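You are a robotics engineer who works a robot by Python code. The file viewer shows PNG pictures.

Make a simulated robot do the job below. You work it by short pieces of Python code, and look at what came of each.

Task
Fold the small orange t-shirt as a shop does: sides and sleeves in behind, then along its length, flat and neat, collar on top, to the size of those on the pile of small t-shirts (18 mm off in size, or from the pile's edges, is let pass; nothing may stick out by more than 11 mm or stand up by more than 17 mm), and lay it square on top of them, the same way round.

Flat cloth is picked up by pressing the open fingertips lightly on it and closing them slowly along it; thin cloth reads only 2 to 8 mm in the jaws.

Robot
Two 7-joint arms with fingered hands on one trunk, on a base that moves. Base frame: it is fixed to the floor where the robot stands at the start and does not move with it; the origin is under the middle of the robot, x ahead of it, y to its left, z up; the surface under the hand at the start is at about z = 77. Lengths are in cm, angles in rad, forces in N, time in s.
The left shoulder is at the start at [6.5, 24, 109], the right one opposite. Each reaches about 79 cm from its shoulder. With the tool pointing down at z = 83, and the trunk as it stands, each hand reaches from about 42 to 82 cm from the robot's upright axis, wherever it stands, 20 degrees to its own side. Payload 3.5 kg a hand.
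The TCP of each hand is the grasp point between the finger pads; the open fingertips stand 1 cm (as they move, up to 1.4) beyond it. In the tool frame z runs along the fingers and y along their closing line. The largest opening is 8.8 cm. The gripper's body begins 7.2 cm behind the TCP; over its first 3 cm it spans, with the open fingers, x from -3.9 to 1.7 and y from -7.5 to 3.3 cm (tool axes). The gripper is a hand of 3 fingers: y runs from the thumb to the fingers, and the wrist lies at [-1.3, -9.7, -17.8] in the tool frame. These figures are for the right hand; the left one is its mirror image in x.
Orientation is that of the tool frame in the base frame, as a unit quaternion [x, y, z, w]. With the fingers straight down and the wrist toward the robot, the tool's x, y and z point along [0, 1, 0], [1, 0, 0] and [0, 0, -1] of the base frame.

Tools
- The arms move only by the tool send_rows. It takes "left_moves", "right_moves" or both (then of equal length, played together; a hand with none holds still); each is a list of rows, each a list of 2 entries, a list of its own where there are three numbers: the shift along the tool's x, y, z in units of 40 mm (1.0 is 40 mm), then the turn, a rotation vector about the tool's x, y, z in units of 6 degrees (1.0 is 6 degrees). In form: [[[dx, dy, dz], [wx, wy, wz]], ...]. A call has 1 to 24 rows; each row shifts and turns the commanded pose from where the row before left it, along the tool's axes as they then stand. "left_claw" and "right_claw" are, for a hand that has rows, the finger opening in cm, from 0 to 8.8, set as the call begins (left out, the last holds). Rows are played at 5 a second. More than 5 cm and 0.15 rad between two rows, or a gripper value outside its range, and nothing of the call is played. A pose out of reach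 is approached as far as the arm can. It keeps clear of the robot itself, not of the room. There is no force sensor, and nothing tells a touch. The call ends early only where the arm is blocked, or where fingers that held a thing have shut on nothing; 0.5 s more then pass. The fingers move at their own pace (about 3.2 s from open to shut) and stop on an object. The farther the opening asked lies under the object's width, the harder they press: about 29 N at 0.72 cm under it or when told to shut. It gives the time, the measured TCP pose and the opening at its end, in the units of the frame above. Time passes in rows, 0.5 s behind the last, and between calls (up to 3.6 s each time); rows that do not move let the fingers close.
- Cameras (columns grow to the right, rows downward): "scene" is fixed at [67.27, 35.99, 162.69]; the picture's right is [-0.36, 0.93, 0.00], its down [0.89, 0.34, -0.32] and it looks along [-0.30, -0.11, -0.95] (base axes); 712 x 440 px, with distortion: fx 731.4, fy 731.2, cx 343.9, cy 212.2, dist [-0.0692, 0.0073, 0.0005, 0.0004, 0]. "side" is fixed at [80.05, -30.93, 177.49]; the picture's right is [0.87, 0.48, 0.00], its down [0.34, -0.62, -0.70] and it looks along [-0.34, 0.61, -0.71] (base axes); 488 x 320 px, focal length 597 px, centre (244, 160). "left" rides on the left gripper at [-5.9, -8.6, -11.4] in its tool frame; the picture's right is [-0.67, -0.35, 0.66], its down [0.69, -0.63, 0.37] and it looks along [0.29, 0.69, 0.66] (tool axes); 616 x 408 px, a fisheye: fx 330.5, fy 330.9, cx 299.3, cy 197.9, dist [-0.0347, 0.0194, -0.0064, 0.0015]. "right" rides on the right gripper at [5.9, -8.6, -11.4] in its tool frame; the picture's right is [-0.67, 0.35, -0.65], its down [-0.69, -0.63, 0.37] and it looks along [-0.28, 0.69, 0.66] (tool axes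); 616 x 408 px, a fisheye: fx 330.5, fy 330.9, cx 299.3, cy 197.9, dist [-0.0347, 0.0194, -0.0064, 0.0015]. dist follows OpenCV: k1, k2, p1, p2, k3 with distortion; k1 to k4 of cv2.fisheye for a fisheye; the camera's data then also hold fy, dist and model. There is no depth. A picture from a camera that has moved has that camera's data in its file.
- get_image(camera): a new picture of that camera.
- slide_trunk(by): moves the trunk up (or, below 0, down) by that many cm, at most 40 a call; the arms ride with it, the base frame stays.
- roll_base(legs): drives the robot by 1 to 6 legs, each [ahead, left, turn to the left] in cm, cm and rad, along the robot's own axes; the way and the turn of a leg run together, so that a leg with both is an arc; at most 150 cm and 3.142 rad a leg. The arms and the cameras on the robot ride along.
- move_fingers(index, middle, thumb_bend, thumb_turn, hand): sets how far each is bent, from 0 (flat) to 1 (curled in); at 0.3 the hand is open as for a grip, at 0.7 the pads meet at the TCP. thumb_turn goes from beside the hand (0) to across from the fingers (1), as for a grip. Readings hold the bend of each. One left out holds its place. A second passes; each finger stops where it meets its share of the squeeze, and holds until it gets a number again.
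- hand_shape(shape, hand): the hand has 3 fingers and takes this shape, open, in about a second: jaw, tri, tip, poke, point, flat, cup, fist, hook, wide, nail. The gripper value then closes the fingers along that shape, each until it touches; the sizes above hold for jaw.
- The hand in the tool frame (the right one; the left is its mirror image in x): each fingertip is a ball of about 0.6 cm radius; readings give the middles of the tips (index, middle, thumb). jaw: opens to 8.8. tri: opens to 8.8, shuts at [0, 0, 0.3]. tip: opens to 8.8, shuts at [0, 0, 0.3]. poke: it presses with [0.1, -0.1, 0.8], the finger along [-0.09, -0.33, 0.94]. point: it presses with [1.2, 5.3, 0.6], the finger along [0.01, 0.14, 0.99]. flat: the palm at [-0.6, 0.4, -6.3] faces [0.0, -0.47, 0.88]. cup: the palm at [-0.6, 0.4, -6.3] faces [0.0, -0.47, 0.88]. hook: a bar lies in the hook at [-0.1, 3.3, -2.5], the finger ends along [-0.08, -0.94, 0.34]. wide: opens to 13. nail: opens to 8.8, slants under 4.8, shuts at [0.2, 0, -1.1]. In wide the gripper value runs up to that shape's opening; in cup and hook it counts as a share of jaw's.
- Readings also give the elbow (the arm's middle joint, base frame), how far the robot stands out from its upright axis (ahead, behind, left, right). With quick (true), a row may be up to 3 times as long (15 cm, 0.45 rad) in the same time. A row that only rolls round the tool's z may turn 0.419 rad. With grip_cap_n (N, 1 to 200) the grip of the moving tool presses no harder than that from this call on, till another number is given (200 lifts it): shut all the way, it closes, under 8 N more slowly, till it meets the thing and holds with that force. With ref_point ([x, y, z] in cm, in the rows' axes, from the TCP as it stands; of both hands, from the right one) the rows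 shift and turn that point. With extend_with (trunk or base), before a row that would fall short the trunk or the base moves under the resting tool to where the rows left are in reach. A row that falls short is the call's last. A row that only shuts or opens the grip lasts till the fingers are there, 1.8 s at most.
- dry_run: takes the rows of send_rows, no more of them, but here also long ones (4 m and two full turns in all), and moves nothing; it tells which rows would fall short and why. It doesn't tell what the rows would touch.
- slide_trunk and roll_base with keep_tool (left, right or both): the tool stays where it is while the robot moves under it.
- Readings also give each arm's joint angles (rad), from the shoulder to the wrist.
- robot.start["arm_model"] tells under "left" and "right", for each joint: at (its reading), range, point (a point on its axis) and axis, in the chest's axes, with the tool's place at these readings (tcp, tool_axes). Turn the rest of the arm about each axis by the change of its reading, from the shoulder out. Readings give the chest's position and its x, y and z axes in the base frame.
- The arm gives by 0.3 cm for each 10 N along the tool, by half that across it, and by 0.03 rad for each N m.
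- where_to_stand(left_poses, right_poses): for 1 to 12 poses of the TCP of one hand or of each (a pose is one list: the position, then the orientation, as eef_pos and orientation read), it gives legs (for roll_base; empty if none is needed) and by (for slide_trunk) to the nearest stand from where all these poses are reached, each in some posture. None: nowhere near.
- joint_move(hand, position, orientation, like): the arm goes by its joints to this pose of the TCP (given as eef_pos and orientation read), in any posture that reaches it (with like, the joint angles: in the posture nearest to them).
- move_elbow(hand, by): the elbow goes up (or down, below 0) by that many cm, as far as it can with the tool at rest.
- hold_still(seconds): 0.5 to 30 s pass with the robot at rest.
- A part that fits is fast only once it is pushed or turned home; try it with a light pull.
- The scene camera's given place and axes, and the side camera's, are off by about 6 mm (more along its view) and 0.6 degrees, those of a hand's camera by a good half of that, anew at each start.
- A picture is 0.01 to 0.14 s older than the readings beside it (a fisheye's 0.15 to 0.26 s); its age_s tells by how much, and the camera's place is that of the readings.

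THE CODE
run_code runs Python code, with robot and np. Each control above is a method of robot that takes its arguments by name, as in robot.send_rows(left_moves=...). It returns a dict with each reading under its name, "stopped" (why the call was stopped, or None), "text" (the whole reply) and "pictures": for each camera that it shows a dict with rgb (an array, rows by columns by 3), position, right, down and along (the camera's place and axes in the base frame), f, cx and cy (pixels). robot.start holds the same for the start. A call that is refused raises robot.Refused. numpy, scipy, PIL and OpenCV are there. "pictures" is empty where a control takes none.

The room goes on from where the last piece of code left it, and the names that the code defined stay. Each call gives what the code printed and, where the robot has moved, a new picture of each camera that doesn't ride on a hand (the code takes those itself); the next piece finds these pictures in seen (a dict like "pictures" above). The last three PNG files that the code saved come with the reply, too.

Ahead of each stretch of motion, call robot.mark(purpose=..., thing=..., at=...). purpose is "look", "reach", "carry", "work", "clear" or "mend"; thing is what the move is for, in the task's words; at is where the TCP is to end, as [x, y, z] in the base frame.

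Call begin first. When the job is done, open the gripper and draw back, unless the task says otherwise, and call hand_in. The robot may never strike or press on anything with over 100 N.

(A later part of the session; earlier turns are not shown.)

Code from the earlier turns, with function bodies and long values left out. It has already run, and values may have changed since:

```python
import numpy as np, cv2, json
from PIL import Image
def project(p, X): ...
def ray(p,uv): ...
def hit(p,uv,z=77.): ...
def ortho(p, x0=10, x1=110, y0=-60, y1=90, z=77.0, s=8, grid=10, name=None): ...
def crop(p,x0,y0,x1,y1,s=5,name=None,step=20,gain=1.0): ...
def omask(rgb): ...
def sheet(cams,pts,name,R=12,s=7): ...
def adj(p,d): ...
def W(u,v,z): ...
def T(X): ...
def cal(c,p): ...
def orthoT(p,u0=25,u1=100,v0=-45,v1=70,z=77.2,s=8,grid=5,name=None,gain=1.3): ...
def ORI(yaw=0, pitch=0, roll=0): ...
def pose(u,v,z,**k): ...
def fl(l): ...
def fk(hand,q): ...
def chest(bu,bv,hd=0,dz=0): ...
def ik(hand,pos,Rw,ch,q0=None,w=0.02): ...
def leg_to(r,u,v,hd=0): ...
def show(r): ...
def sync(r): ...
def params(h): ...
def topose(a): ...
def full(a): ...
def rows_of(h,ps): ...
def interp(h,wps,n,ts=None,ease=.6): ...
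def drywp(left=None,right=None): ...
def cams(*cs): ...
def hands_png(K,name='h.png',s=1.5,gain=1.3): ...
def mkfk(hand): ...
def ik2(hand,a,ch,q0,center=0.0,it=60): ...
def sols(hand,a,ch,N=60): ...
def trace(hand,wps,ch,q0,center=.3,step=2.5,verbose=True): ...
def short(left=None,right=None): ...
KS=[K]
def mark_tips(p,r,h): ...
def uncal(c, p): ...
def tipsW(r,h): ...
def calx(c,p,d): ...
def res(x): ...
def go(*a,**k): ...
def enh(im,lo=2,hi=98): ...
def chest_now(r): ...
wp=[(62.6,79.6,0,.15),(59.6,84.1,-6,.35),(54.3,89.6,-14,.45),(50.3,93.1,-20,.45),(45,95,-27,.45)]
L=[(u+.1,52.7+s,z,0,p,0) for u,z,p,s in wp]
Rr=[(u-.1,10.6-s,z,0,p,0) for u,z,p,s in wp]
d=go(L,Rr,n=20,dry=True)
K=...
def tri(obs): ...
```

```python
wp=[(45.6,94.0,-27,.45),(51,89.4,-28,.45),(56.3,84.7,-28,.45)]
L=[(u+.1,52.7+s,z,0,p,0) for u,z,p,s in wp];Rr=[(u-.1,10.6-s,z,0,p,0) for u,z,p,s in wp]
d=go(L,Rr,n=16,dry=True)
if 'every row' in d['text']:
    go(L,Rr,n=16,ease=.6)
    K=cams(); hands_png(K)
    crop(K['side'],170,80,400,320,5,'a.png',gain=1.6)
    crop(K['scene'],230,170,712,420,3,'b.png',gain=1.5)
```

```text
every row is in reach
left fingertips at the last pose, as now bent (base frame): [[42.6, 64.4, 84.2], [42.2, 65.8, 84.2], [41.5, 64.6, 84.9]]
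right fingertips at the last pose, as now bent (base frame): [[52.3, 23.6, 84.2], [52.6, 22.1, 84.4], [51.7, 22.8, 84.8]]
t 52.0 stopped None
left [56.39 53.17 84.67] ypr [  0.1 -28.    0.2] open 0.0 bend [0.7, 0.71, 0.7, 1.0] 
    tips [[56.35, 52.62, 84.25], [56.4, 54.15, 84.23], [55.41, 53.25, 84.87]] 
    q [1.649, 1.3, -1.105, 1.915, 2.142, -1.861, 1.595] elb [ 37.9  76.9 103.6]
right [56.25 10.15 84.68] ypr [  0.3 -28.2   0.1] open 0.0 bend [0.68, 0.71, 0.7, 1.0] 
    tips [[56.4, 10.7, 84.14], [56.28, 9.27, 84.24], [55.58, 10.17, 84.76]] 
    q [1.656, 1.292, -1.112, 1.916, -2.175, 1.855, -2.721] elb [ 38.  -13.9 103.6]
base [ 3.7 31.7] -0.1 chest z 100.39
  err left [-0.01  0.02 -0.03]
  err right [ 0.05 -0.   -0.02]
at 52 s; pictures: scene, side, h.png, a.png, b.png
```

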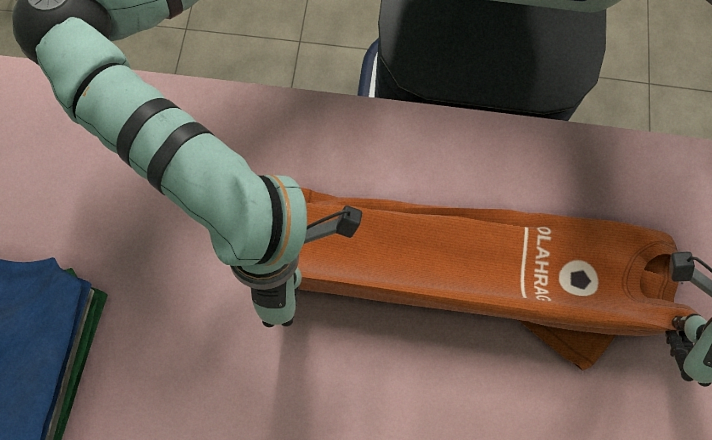

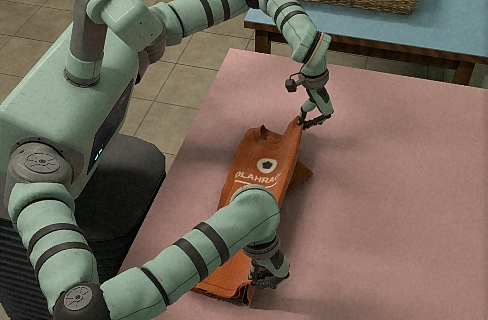

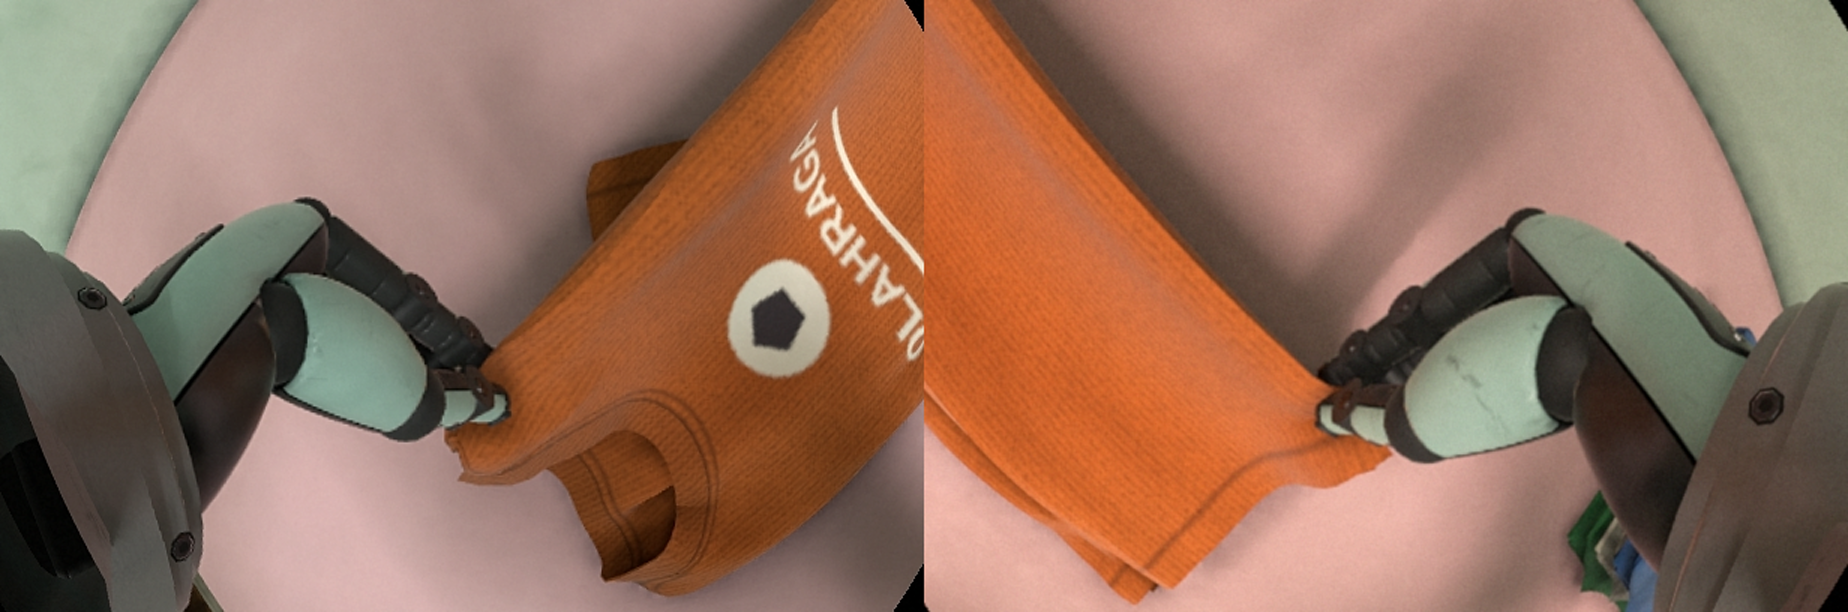

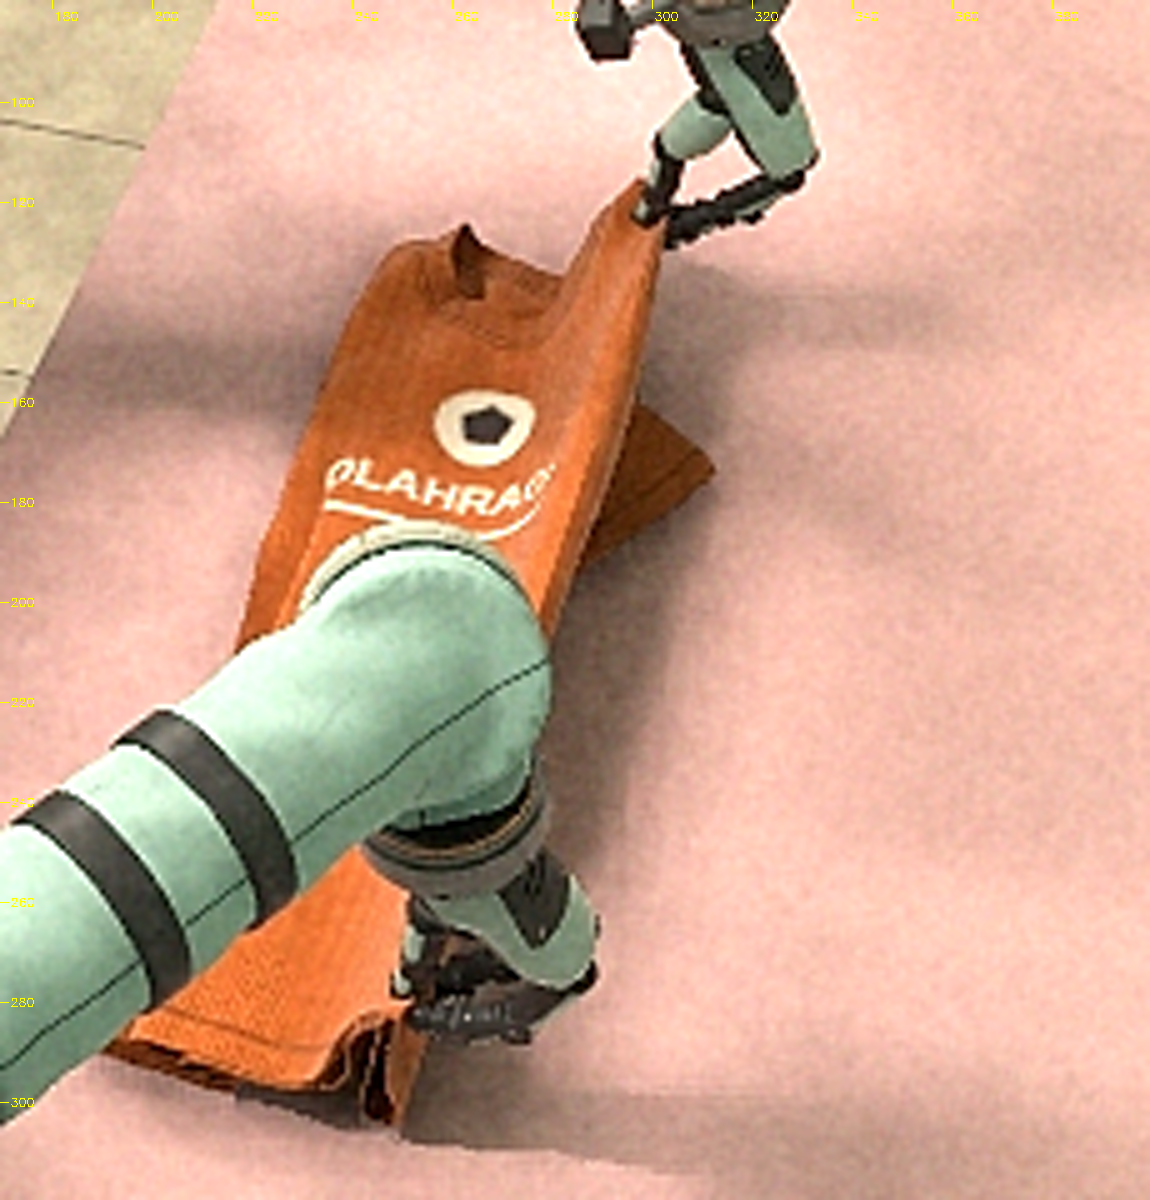

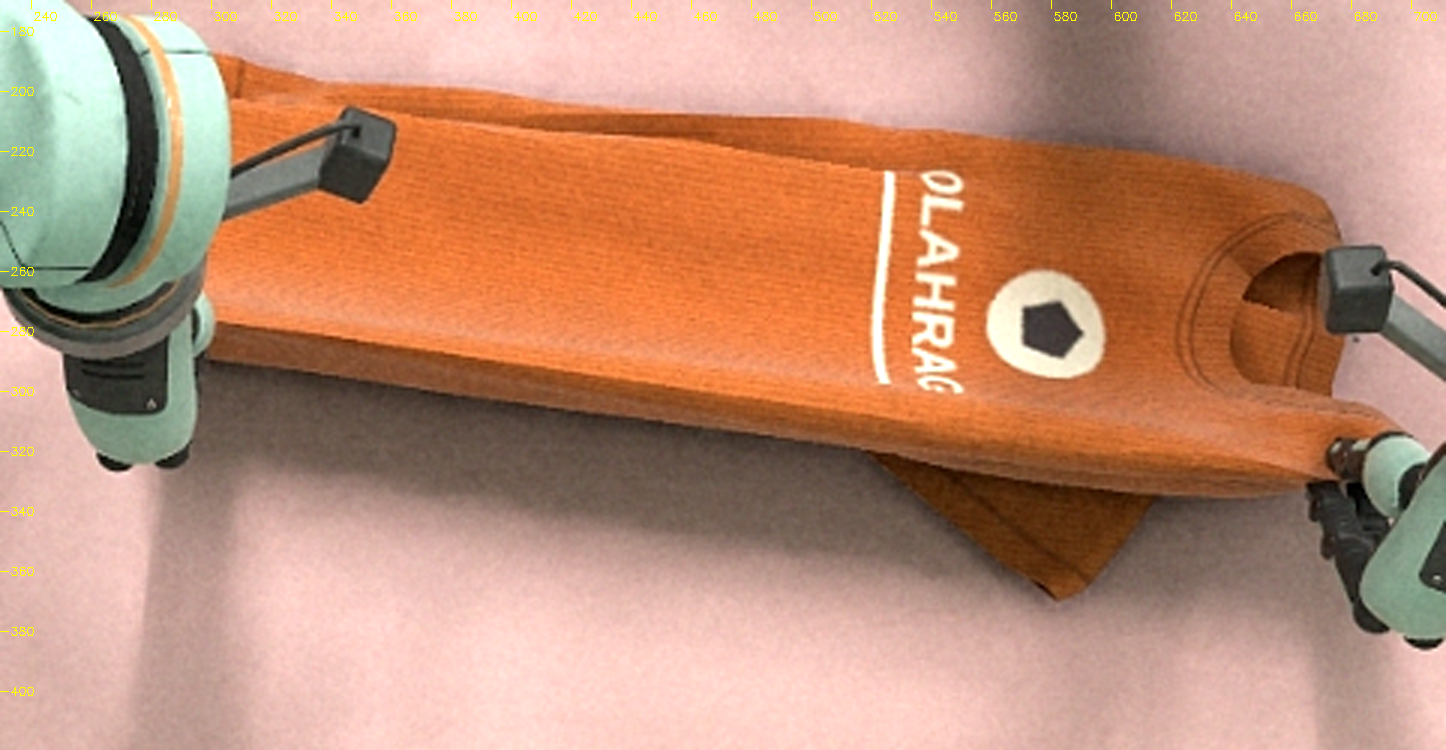

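```python
wp=[(57.8,83.2,-28,.45),(61,81.3,-25,.45),(63.5,79.8,-20,.4)]
L=[(u+.1,52.7+s,z,0,p,0) for u,z,p,s in wp];Rr=[(u-.1,10.6-s,z,0,p,0) for u,z,p,s in wp]
d=go(L,Rr,n=12,dry=True)
if 'every row' in d['text']:
    go(L,Rr,n=12,ease=.6)
    K=cams(); hands_png(K)
    crop(K['side'],170,80,400,320,5,'a.png',gain=1.6)
    orthoT(K['scene'],35,72,0,65,s=18,name='b.png',z=77.8,gain=1.4)
```

```text
every row is in reach
left fingertips at the last pose, as now bent (base frame): [[49.6, 66.0, 79.3], [49.3, 67.5, 79.3], [48.4, 66.2, 79.9]]
right fingertips at the last pose, as now bent (base frame): [[59.4, 25.4, 79.3], [59.6, 23.9, 79.5], [58.6, 24.6, 79.8]]
t 54.9 stopped None
left [63.61 53.1  79.82] ypr [ -0.1 -20.1  -0. ] open 0.0 bend [0.7, 0.71, 0.7, 1.0] 
    tips [[63.8, 52.64, 79.37], [63.69, 54.08, 79.38], [62.62, 53.19, 79.89]] 
    q [1.534, 1.161, -1.073, 1.719, 1.826, -1.693, 1.431] elb [40.1 74.9 99.6]
right [63.4  10.25 79.79] ypr [  0.2 -20.3  -0. ] open 0.0 bend [0.68, 0.71, 0.7, 1.0] 
    tips [[63.62, 10.8, 79.27], [63.49, 9.37, 79.36], [62.72, 10.27, 79.77]] 
    q [1.587, 1.164, -1.147, 1.723, -2.299, 1.651, -2.707] elb [ 40.2 -11.8 100.6]
base [ 3.7 31.7] -0.1 chest z 100.38
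  err left [ 0.01 -0.    0.02]
  err right [-0.    0.05 -0.01]
at 55 s; pictures: scene, side, h.png, a.png, b.png
```

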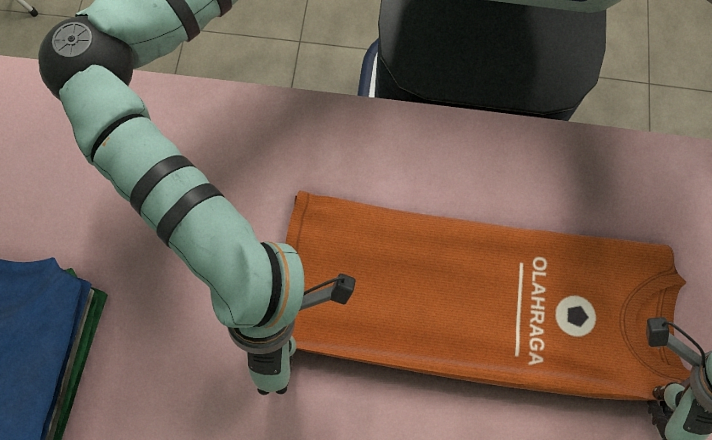

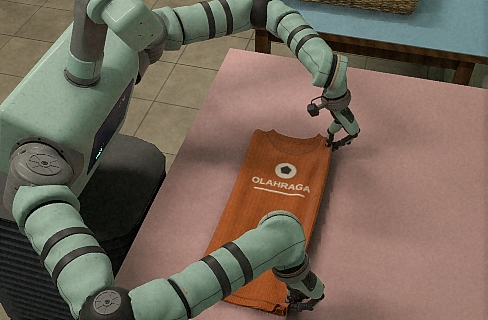

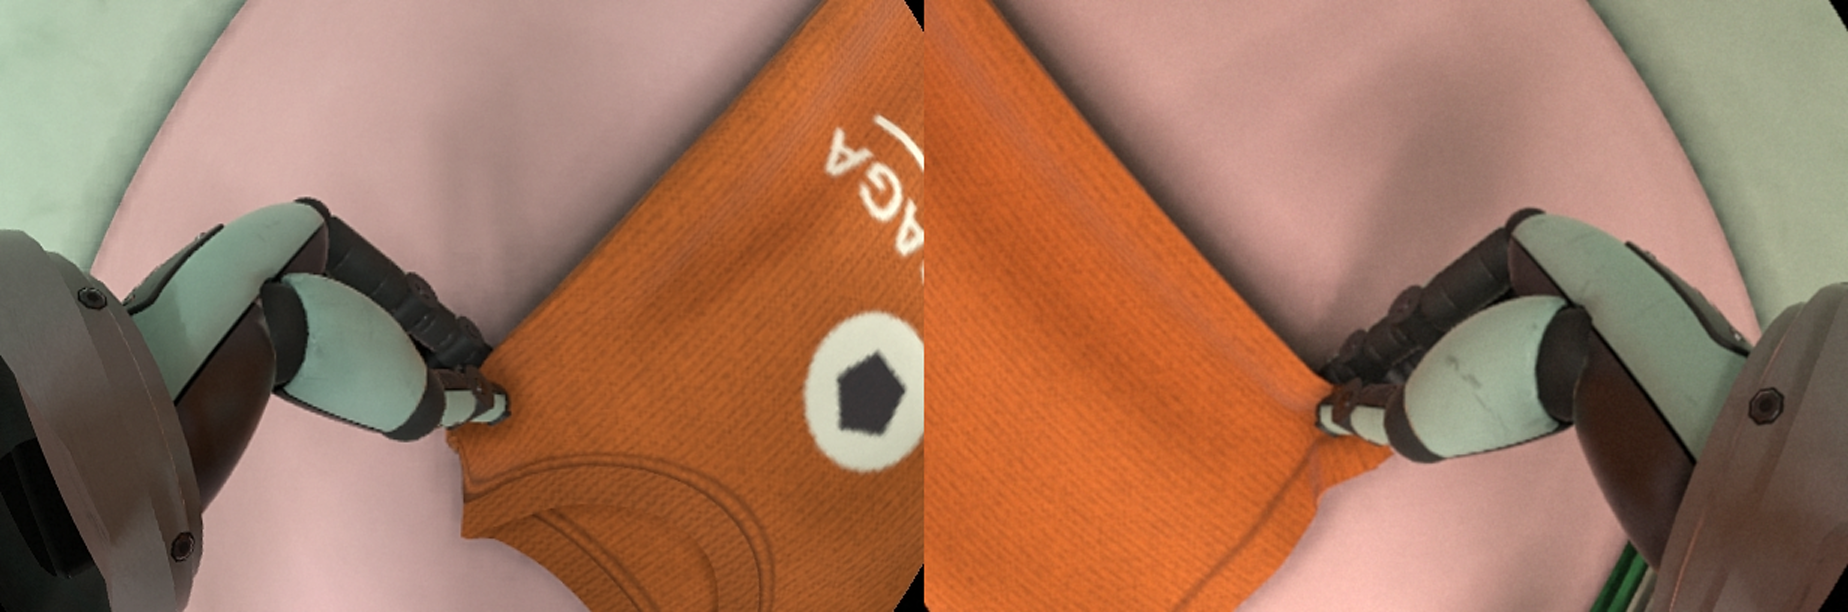

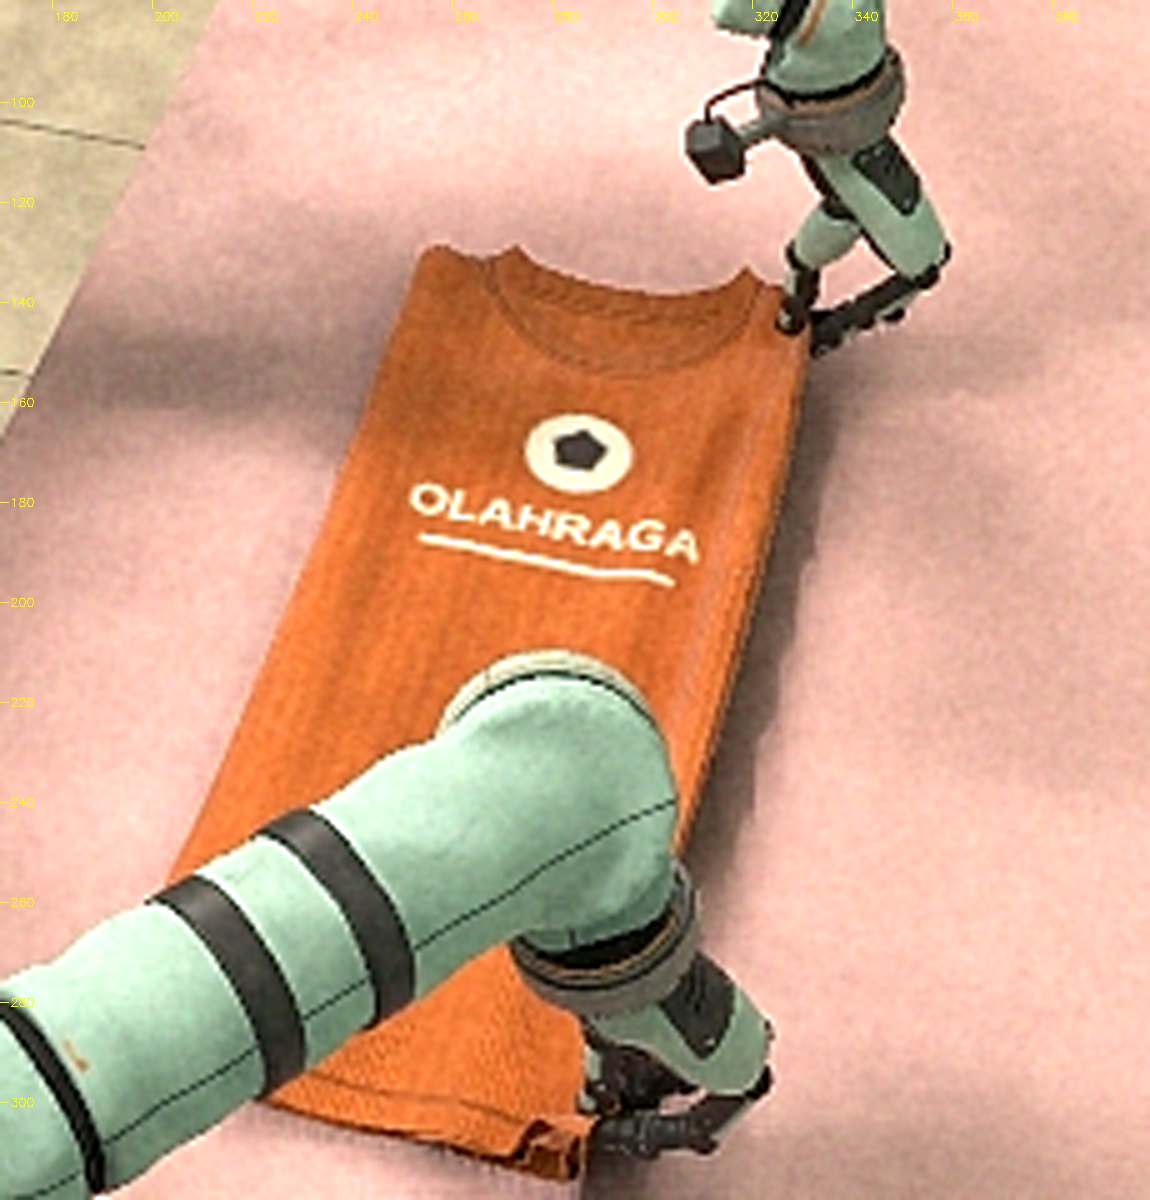

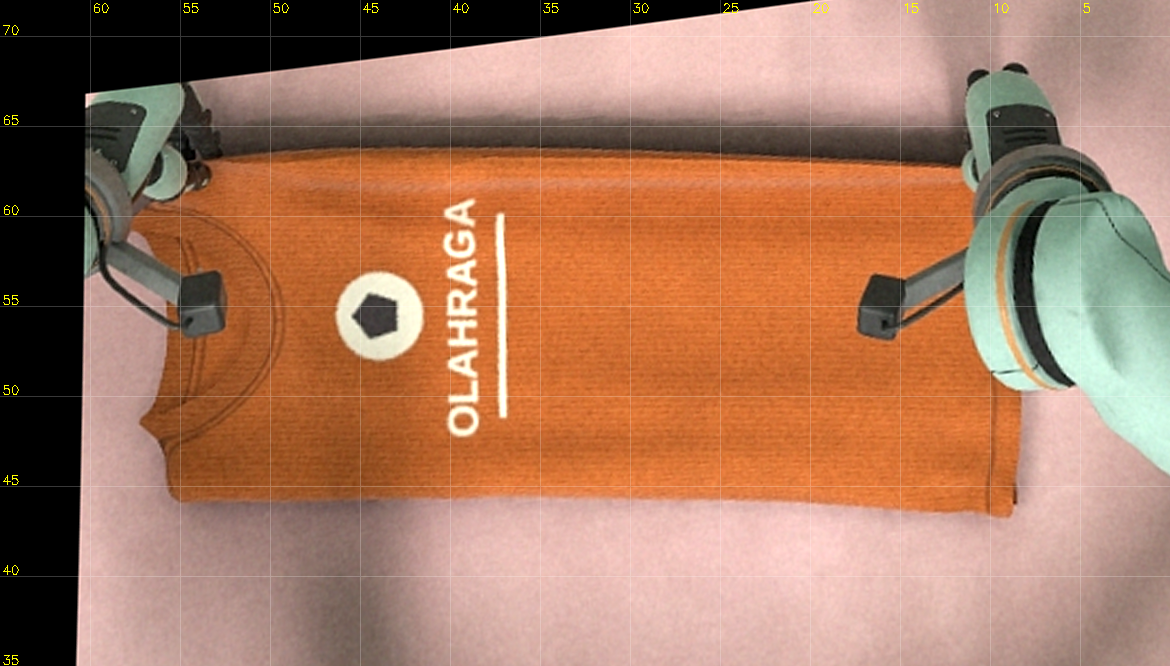

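```python
go([(64.0,53.1,79.3,0,-16,0)],[(64.0,10.2,79.3,0,-16,0)],n=3)
robot.mark(purpose='clear',thing='orange t-shirt, far side fold',at=[float(a) for a in W(66,53,82)])
go([(64.6,53.1,79.45,0,-15,0),(66,53.1,80.6,0,-12,0)],[(64.6,10.2,79.45,0,-15,0),(66,10.2,80.6,0,-12,0)],n=7,ease=.8,left_claw=4,right_claw=4)
K=cams(); hands_png(K)
crop(K['side'],170,80,400,320,5,'a.png',gain=1.6)
orthoT(K['scene'],35,72,0,65,s=18,name='b.png',z=77.8,gain=1.4)
```

```text
t 55.7 stopped None
left [64.02 53.13 79.31] ypr [  0.1 -16.2   0.1] open 0.0 bend [0.7, 0.71, 0.7, 1.0] 
    tips [[64.24, 52.67, 78.87], [64.12, 54.11, 78.88], [63.08, 53.14, 79.26]] 
    q [1.503, 1.173, -1.061, 1.763, 1.728, -1.637, 1.443] elb [39.6 75.4 99.1]
right [64.   10.27 79.27] ypr [  0.2 -16.3   0.1] open 0.0 bend [0.68, 0.71, 0.7, 1.0] 
    tips [[64.25, 10.83, 78.77], [64.12, 9.4, 78.85], [63.32, 10.29, 79.21]] 
    q [1.557, 1.175, -1.134, 1.759, -2.351, 1.592, -2.648] elb [ 39.8 -12.2 100.1]
base [ 3.7 31.7] -0.1 chest z 100.38
  err left [0.02 0.03 0.01]
  err right [-0.    0.07 -0.03]
t 57.8 stopped None
left [66.03 53.18 80.61] ypr [  0.1 -12.1   0.1] open 4.04 bend [0.52, 0.51, 0.52, 1.0] 
    tips [[68.52, 52.61, 79.74], [68.43, 54.1, 79.79], [63.36, 53.21, 81.0]] 
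    q [1.513, 1.162, -1.042, 1.735, 1.667, -1.609, 1.421] elb [39.9 75.2 99.3]
right [66.07 10.26 80.61] ypr [  0.2 -12.3   0.1] open 4.04 bend [0.52, 0.52, 0.51, 1.0] 
    tips [[68.57, 10.75, 79.79], [68.66, 9.29, 79.77], [63.33, 10.21, 80.97]] 
    q [1.576, 1.166, -1.126, 1.728, -2.381, 1.559, -2.644] elb [ 40.1 -11.9 100.4]
base [ 3.7 31.7] -0.1 chest z 100.38
  err left [0.03 0.08 0.01]
  err right [0.07 0.06 0.01]
at 58 s; pictures: scene, side, h.png, a.png, b.png
```

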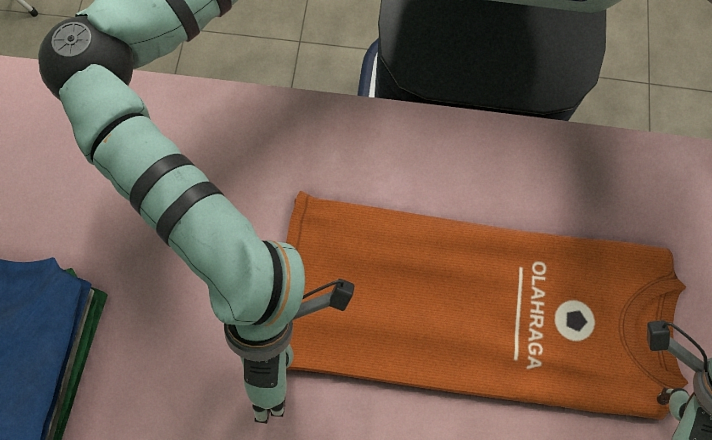

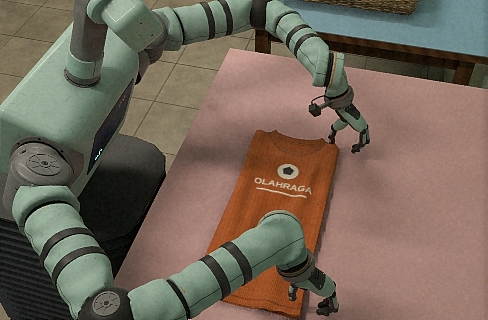

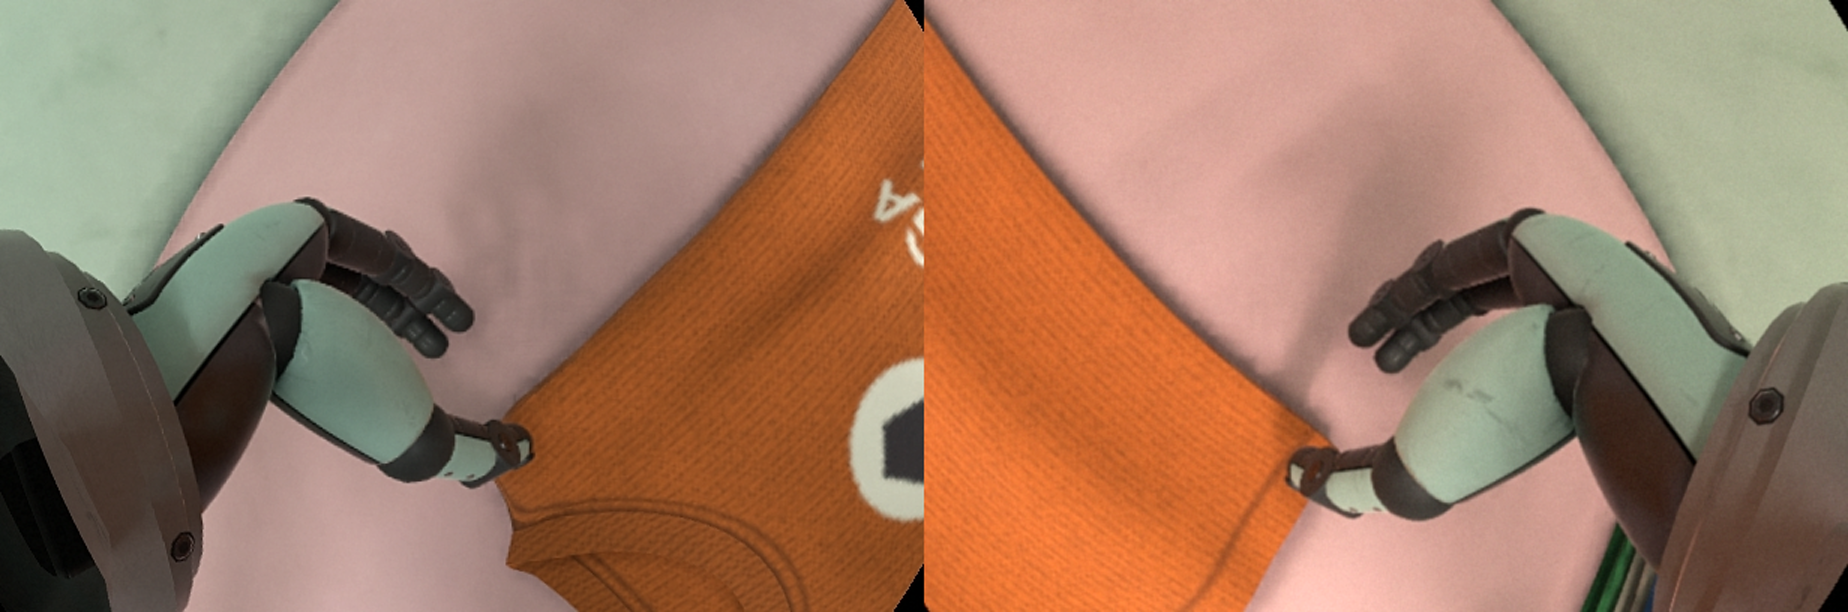

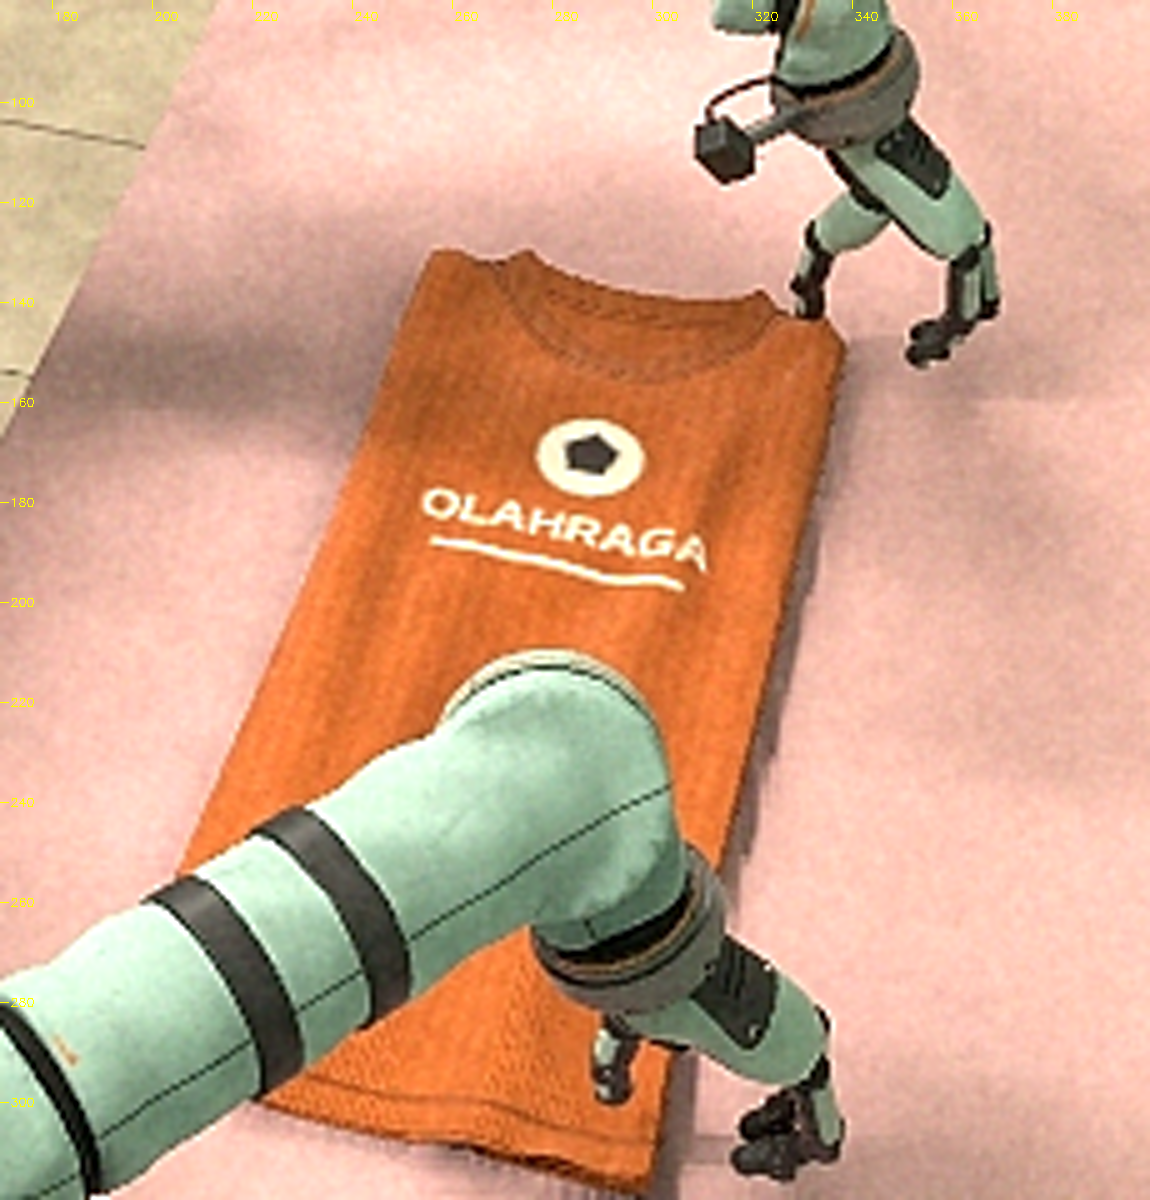

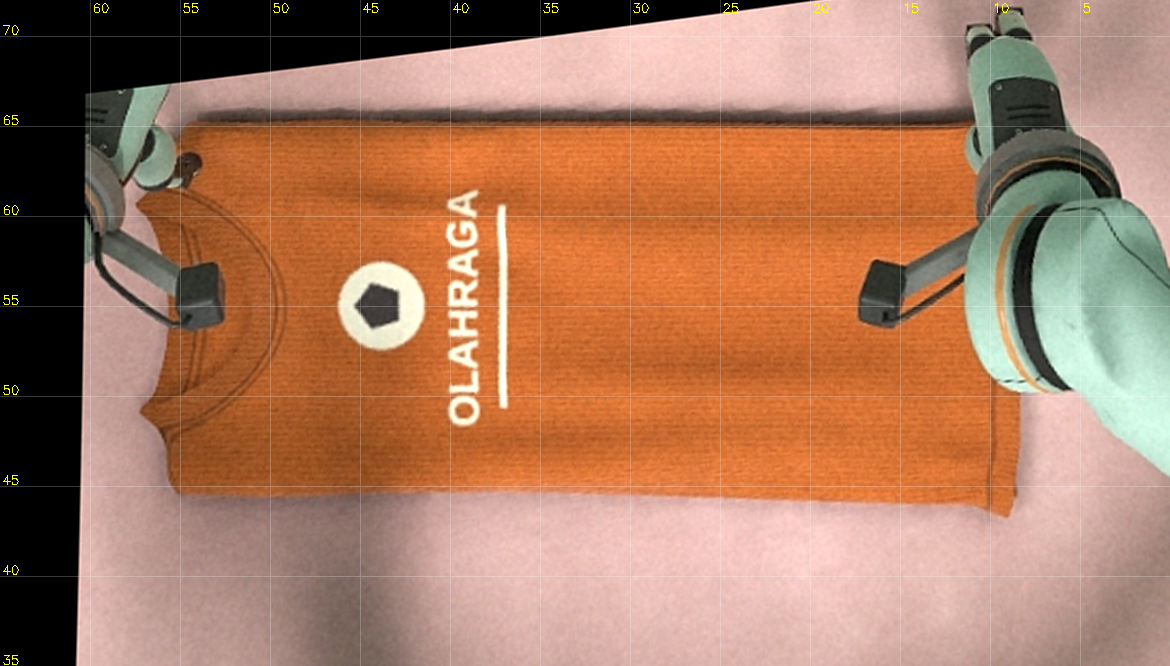

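```python
a=crop(K['side'],80,120,200,250,6,gain=2.5,step=10)
b=crop(K['scene'],370,0,630,130,6,gain=2.5,step=10)
Image.fromarray(np.hstack([a,b])).save('a.png')
def turn(cu,cv,z,ang,half=8.3,p=0):
    a=np.radians(ang); d=np.array([-np.sin(a),np.cos(a)])*half
    return (cu+d[0],cv+d[1],z,ang,p,0),(cu-d[0],cv-d[1],z,ang,p,0)
S=[((66,48,86,-25,-5,0),(58,15,86,-25,-5,0)),turn(55,31.6,83,-90),turn(55,31.6,78.3,-90),turn(55,31.6,92,-90),turn(55,31.6,105,-90),turn(55,31.6,109,-60),turn(56,31.6,110.5,-30),turn(56,31.6,110.5,0),turn(56,31.6,108,0),turn(68,31.6,96,0),turn(78.5,31.6,85,0,p=5)]
print(robot.dry_run(left_moves=rows_of('left',[s[0] for s in S]),right_moves=rows_of('right',[s[1] for s in S]))['text'])
```

```text
every row is in reach
left fingertips at the last pose, as now bent (base frame): [[69.7, 57.3, 84.9], [69.4, 58.6, 84.9], [64.4, 56.5, 84.6]]
right fingertips at the last pose, as now bent (base frame): [[73.3, 42.1, 85.0], [73.6, 40.8, 85.0], [68.3, 40.4, 84.6]]
at 58 s; pictures: scene, side
```

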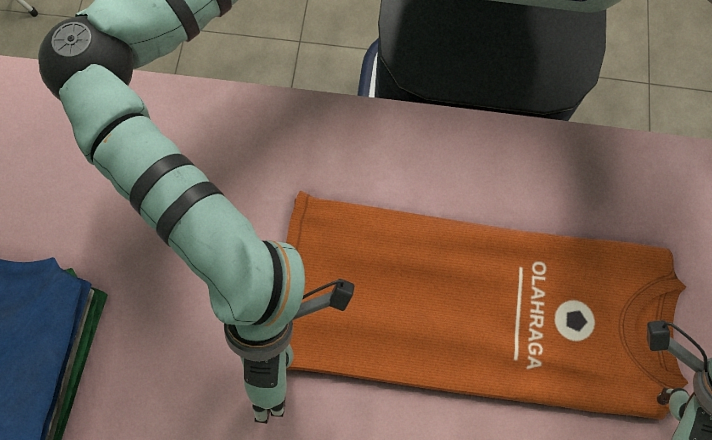

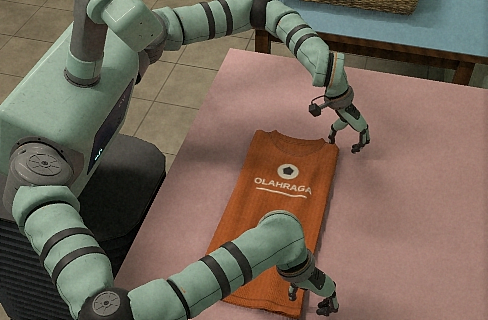

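View /workdir/runs/start0/a.png

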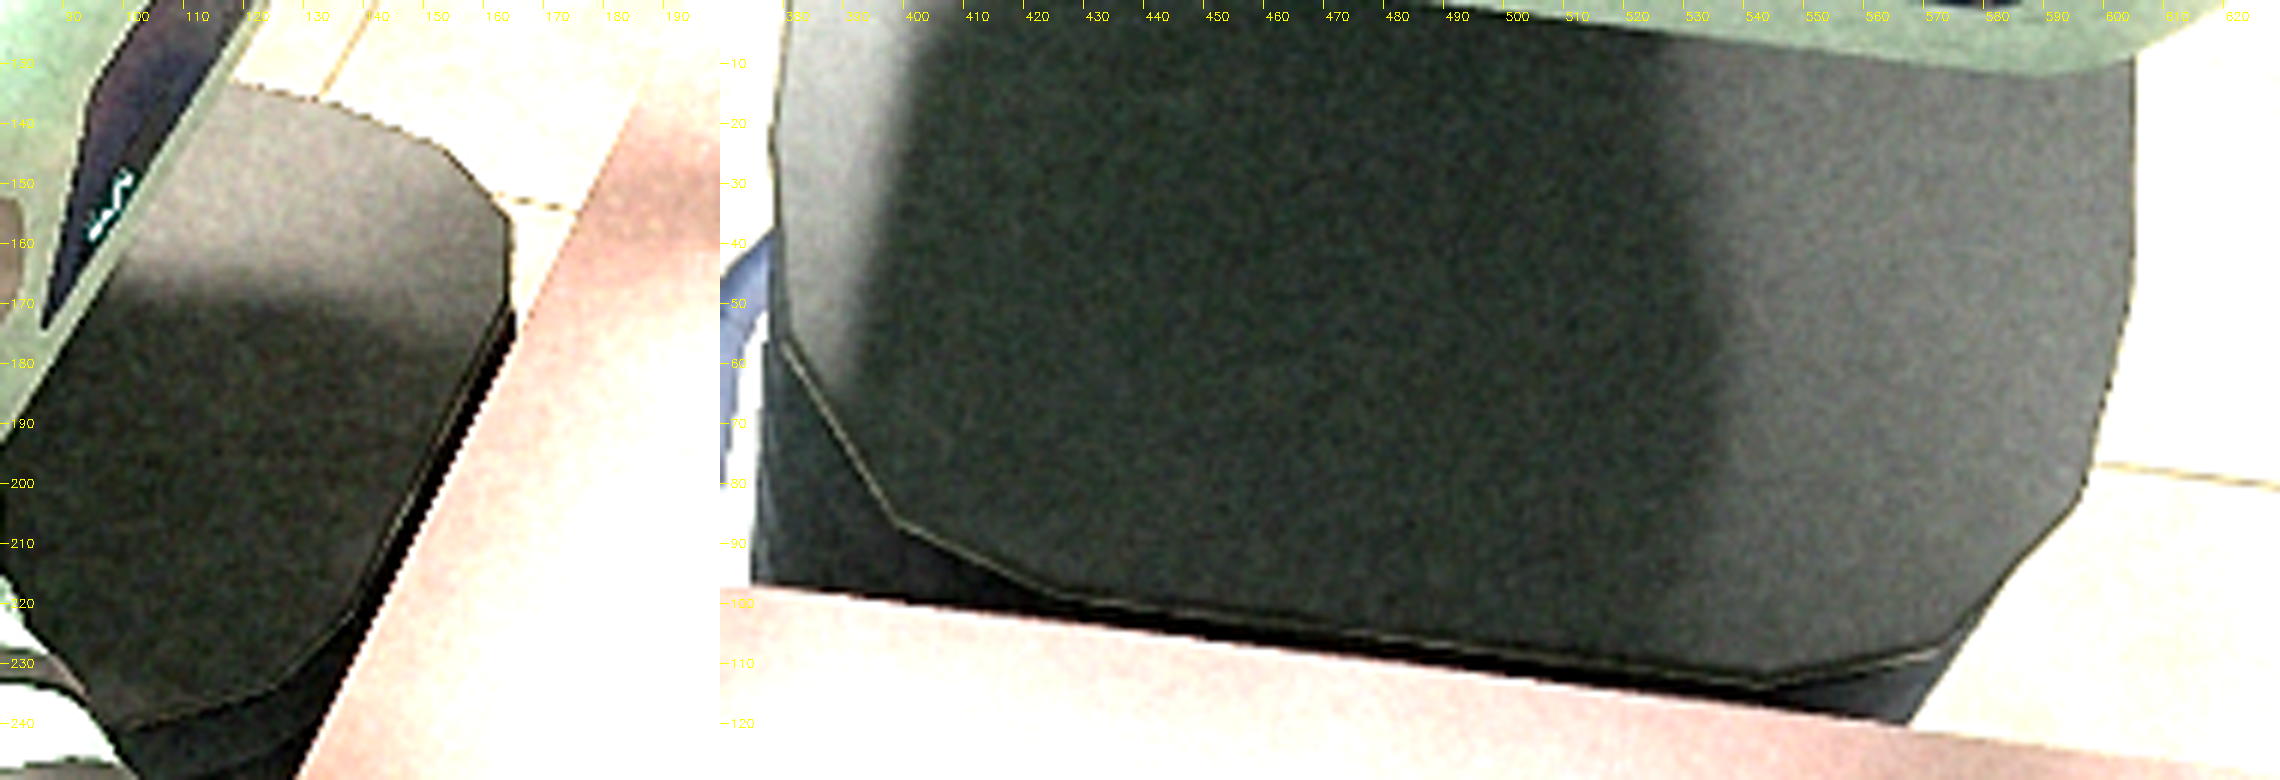

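```python
for a,b in[((138,221),(425,99)),((163.5,170),(543,113)),((126,234),(399,86)),((164,156),(572,107))]:
    print(tri([(K['side'],a),(K['scene'],b)]))
L=[(66.3,51,84.5,-12,-8,0),(65.5,42,86.5,-50,-2,0),(63.2,31.6,82.5,-90,0,0)]
Rr=[(64.5,11.5,84.5,-12,-8,0),(54,19.5,86.5,-50,-2,0),(46.7,31.6,82.5,-90,0,0)]
d=go(L,Rr,n=20,dry=True,ts=[0,.18,.58,1])
```

```text
(array([26.72, 23.4 , 74.96]), [0.7, 1.2])
(array([26.4 , 39.5 , 74.58]), [0.5, 1.1])
(array([25.33, 19.67, 74.74]), [0.1, 0.1])
(array([25.22, 43.25, 75.25]), [0.8, 1.5])
every row is in reach
left fingertips at the last pose, as now bent (base frame): [[54.2, 42.8, 82.2], [55.5, 43.2, 82.2], [53.4, 48.1, 82.3]]
right fingertips at the last pose, as now bent (base frame): [[39.1, 39.1, 82.3], [37.7, 38.8, 82.3], [37.3, 44.2, 82.4]]
at 58 s; pictures: scene, side
```

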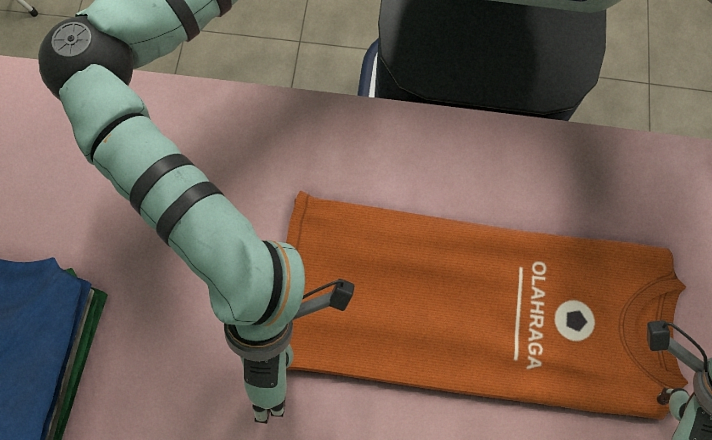

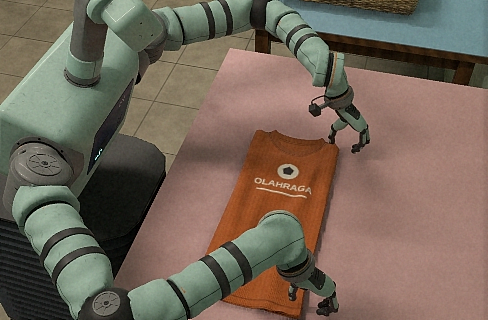

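```python
print(np.round(T(hit(K['scene'],[(2,56),(200,78),(370,97),(570,121),(710,139)],77)),1))
robot.mark(purpose='reach',thing='orange t-shirt, both edges at mid-length',at=[float(a) for a in W(63.2,31.6,78.4)])
go(L,Rr,n=20,ts=[0,.18,.58,1],left_claw=5,right_claw=5)
K=cams(); KS.append(K); hands_png(K)
orthoT(K['scene'],35,72,0,65,s=18,name='b.png',z=77.8,gain=1.4)
```

```text
[[ 29.  -34.9  77. ]
 [ 28.9  -6.9  77. ]
 [ 28.7  16.   77. ]
 [ 28.5  42.5  77. ]
 [ 28.4  61.2  77. ]]
t 62.4 stopped None
left [63.18 31.7  82.53] ypr [-89.9  -0.   -0.1] open 4.92 bend [0.47, 0.47, 0.48, 1.0] 
    tips [[62.69, 28.54, 82.22], [64.17, 28.59, 82.24], [63.21, 34.87, 82.35]] 
    q [1.543, 0.656, -0.831, 1.414, 2.082, -1.555, -0.138] elb [46.  62.7 93.7]
right [46.63 31.61 82.62] ypr [-89.6  -0.   -0.1] open 4.8 bend [0.48, 0.48, 0.5, 1.0] 
    tips [[47.16, 28.52, 82.29], [45.72, 28.52, 82.4], [46.63, 34.74, 82.43]] 
    q [2.168, 0.389, -1.559, 1.717, -2.227, 2.492, -0.82] elb [ 46.4  13.5 108.1]
base [ 3.7 31.7] -0.1 chest z 100.14
  err left [-0.02  0.1   0.03]
  err right [-0.07  0.01  0.12]
at 62 s; pictures: scene, side, h.png, b.png
```

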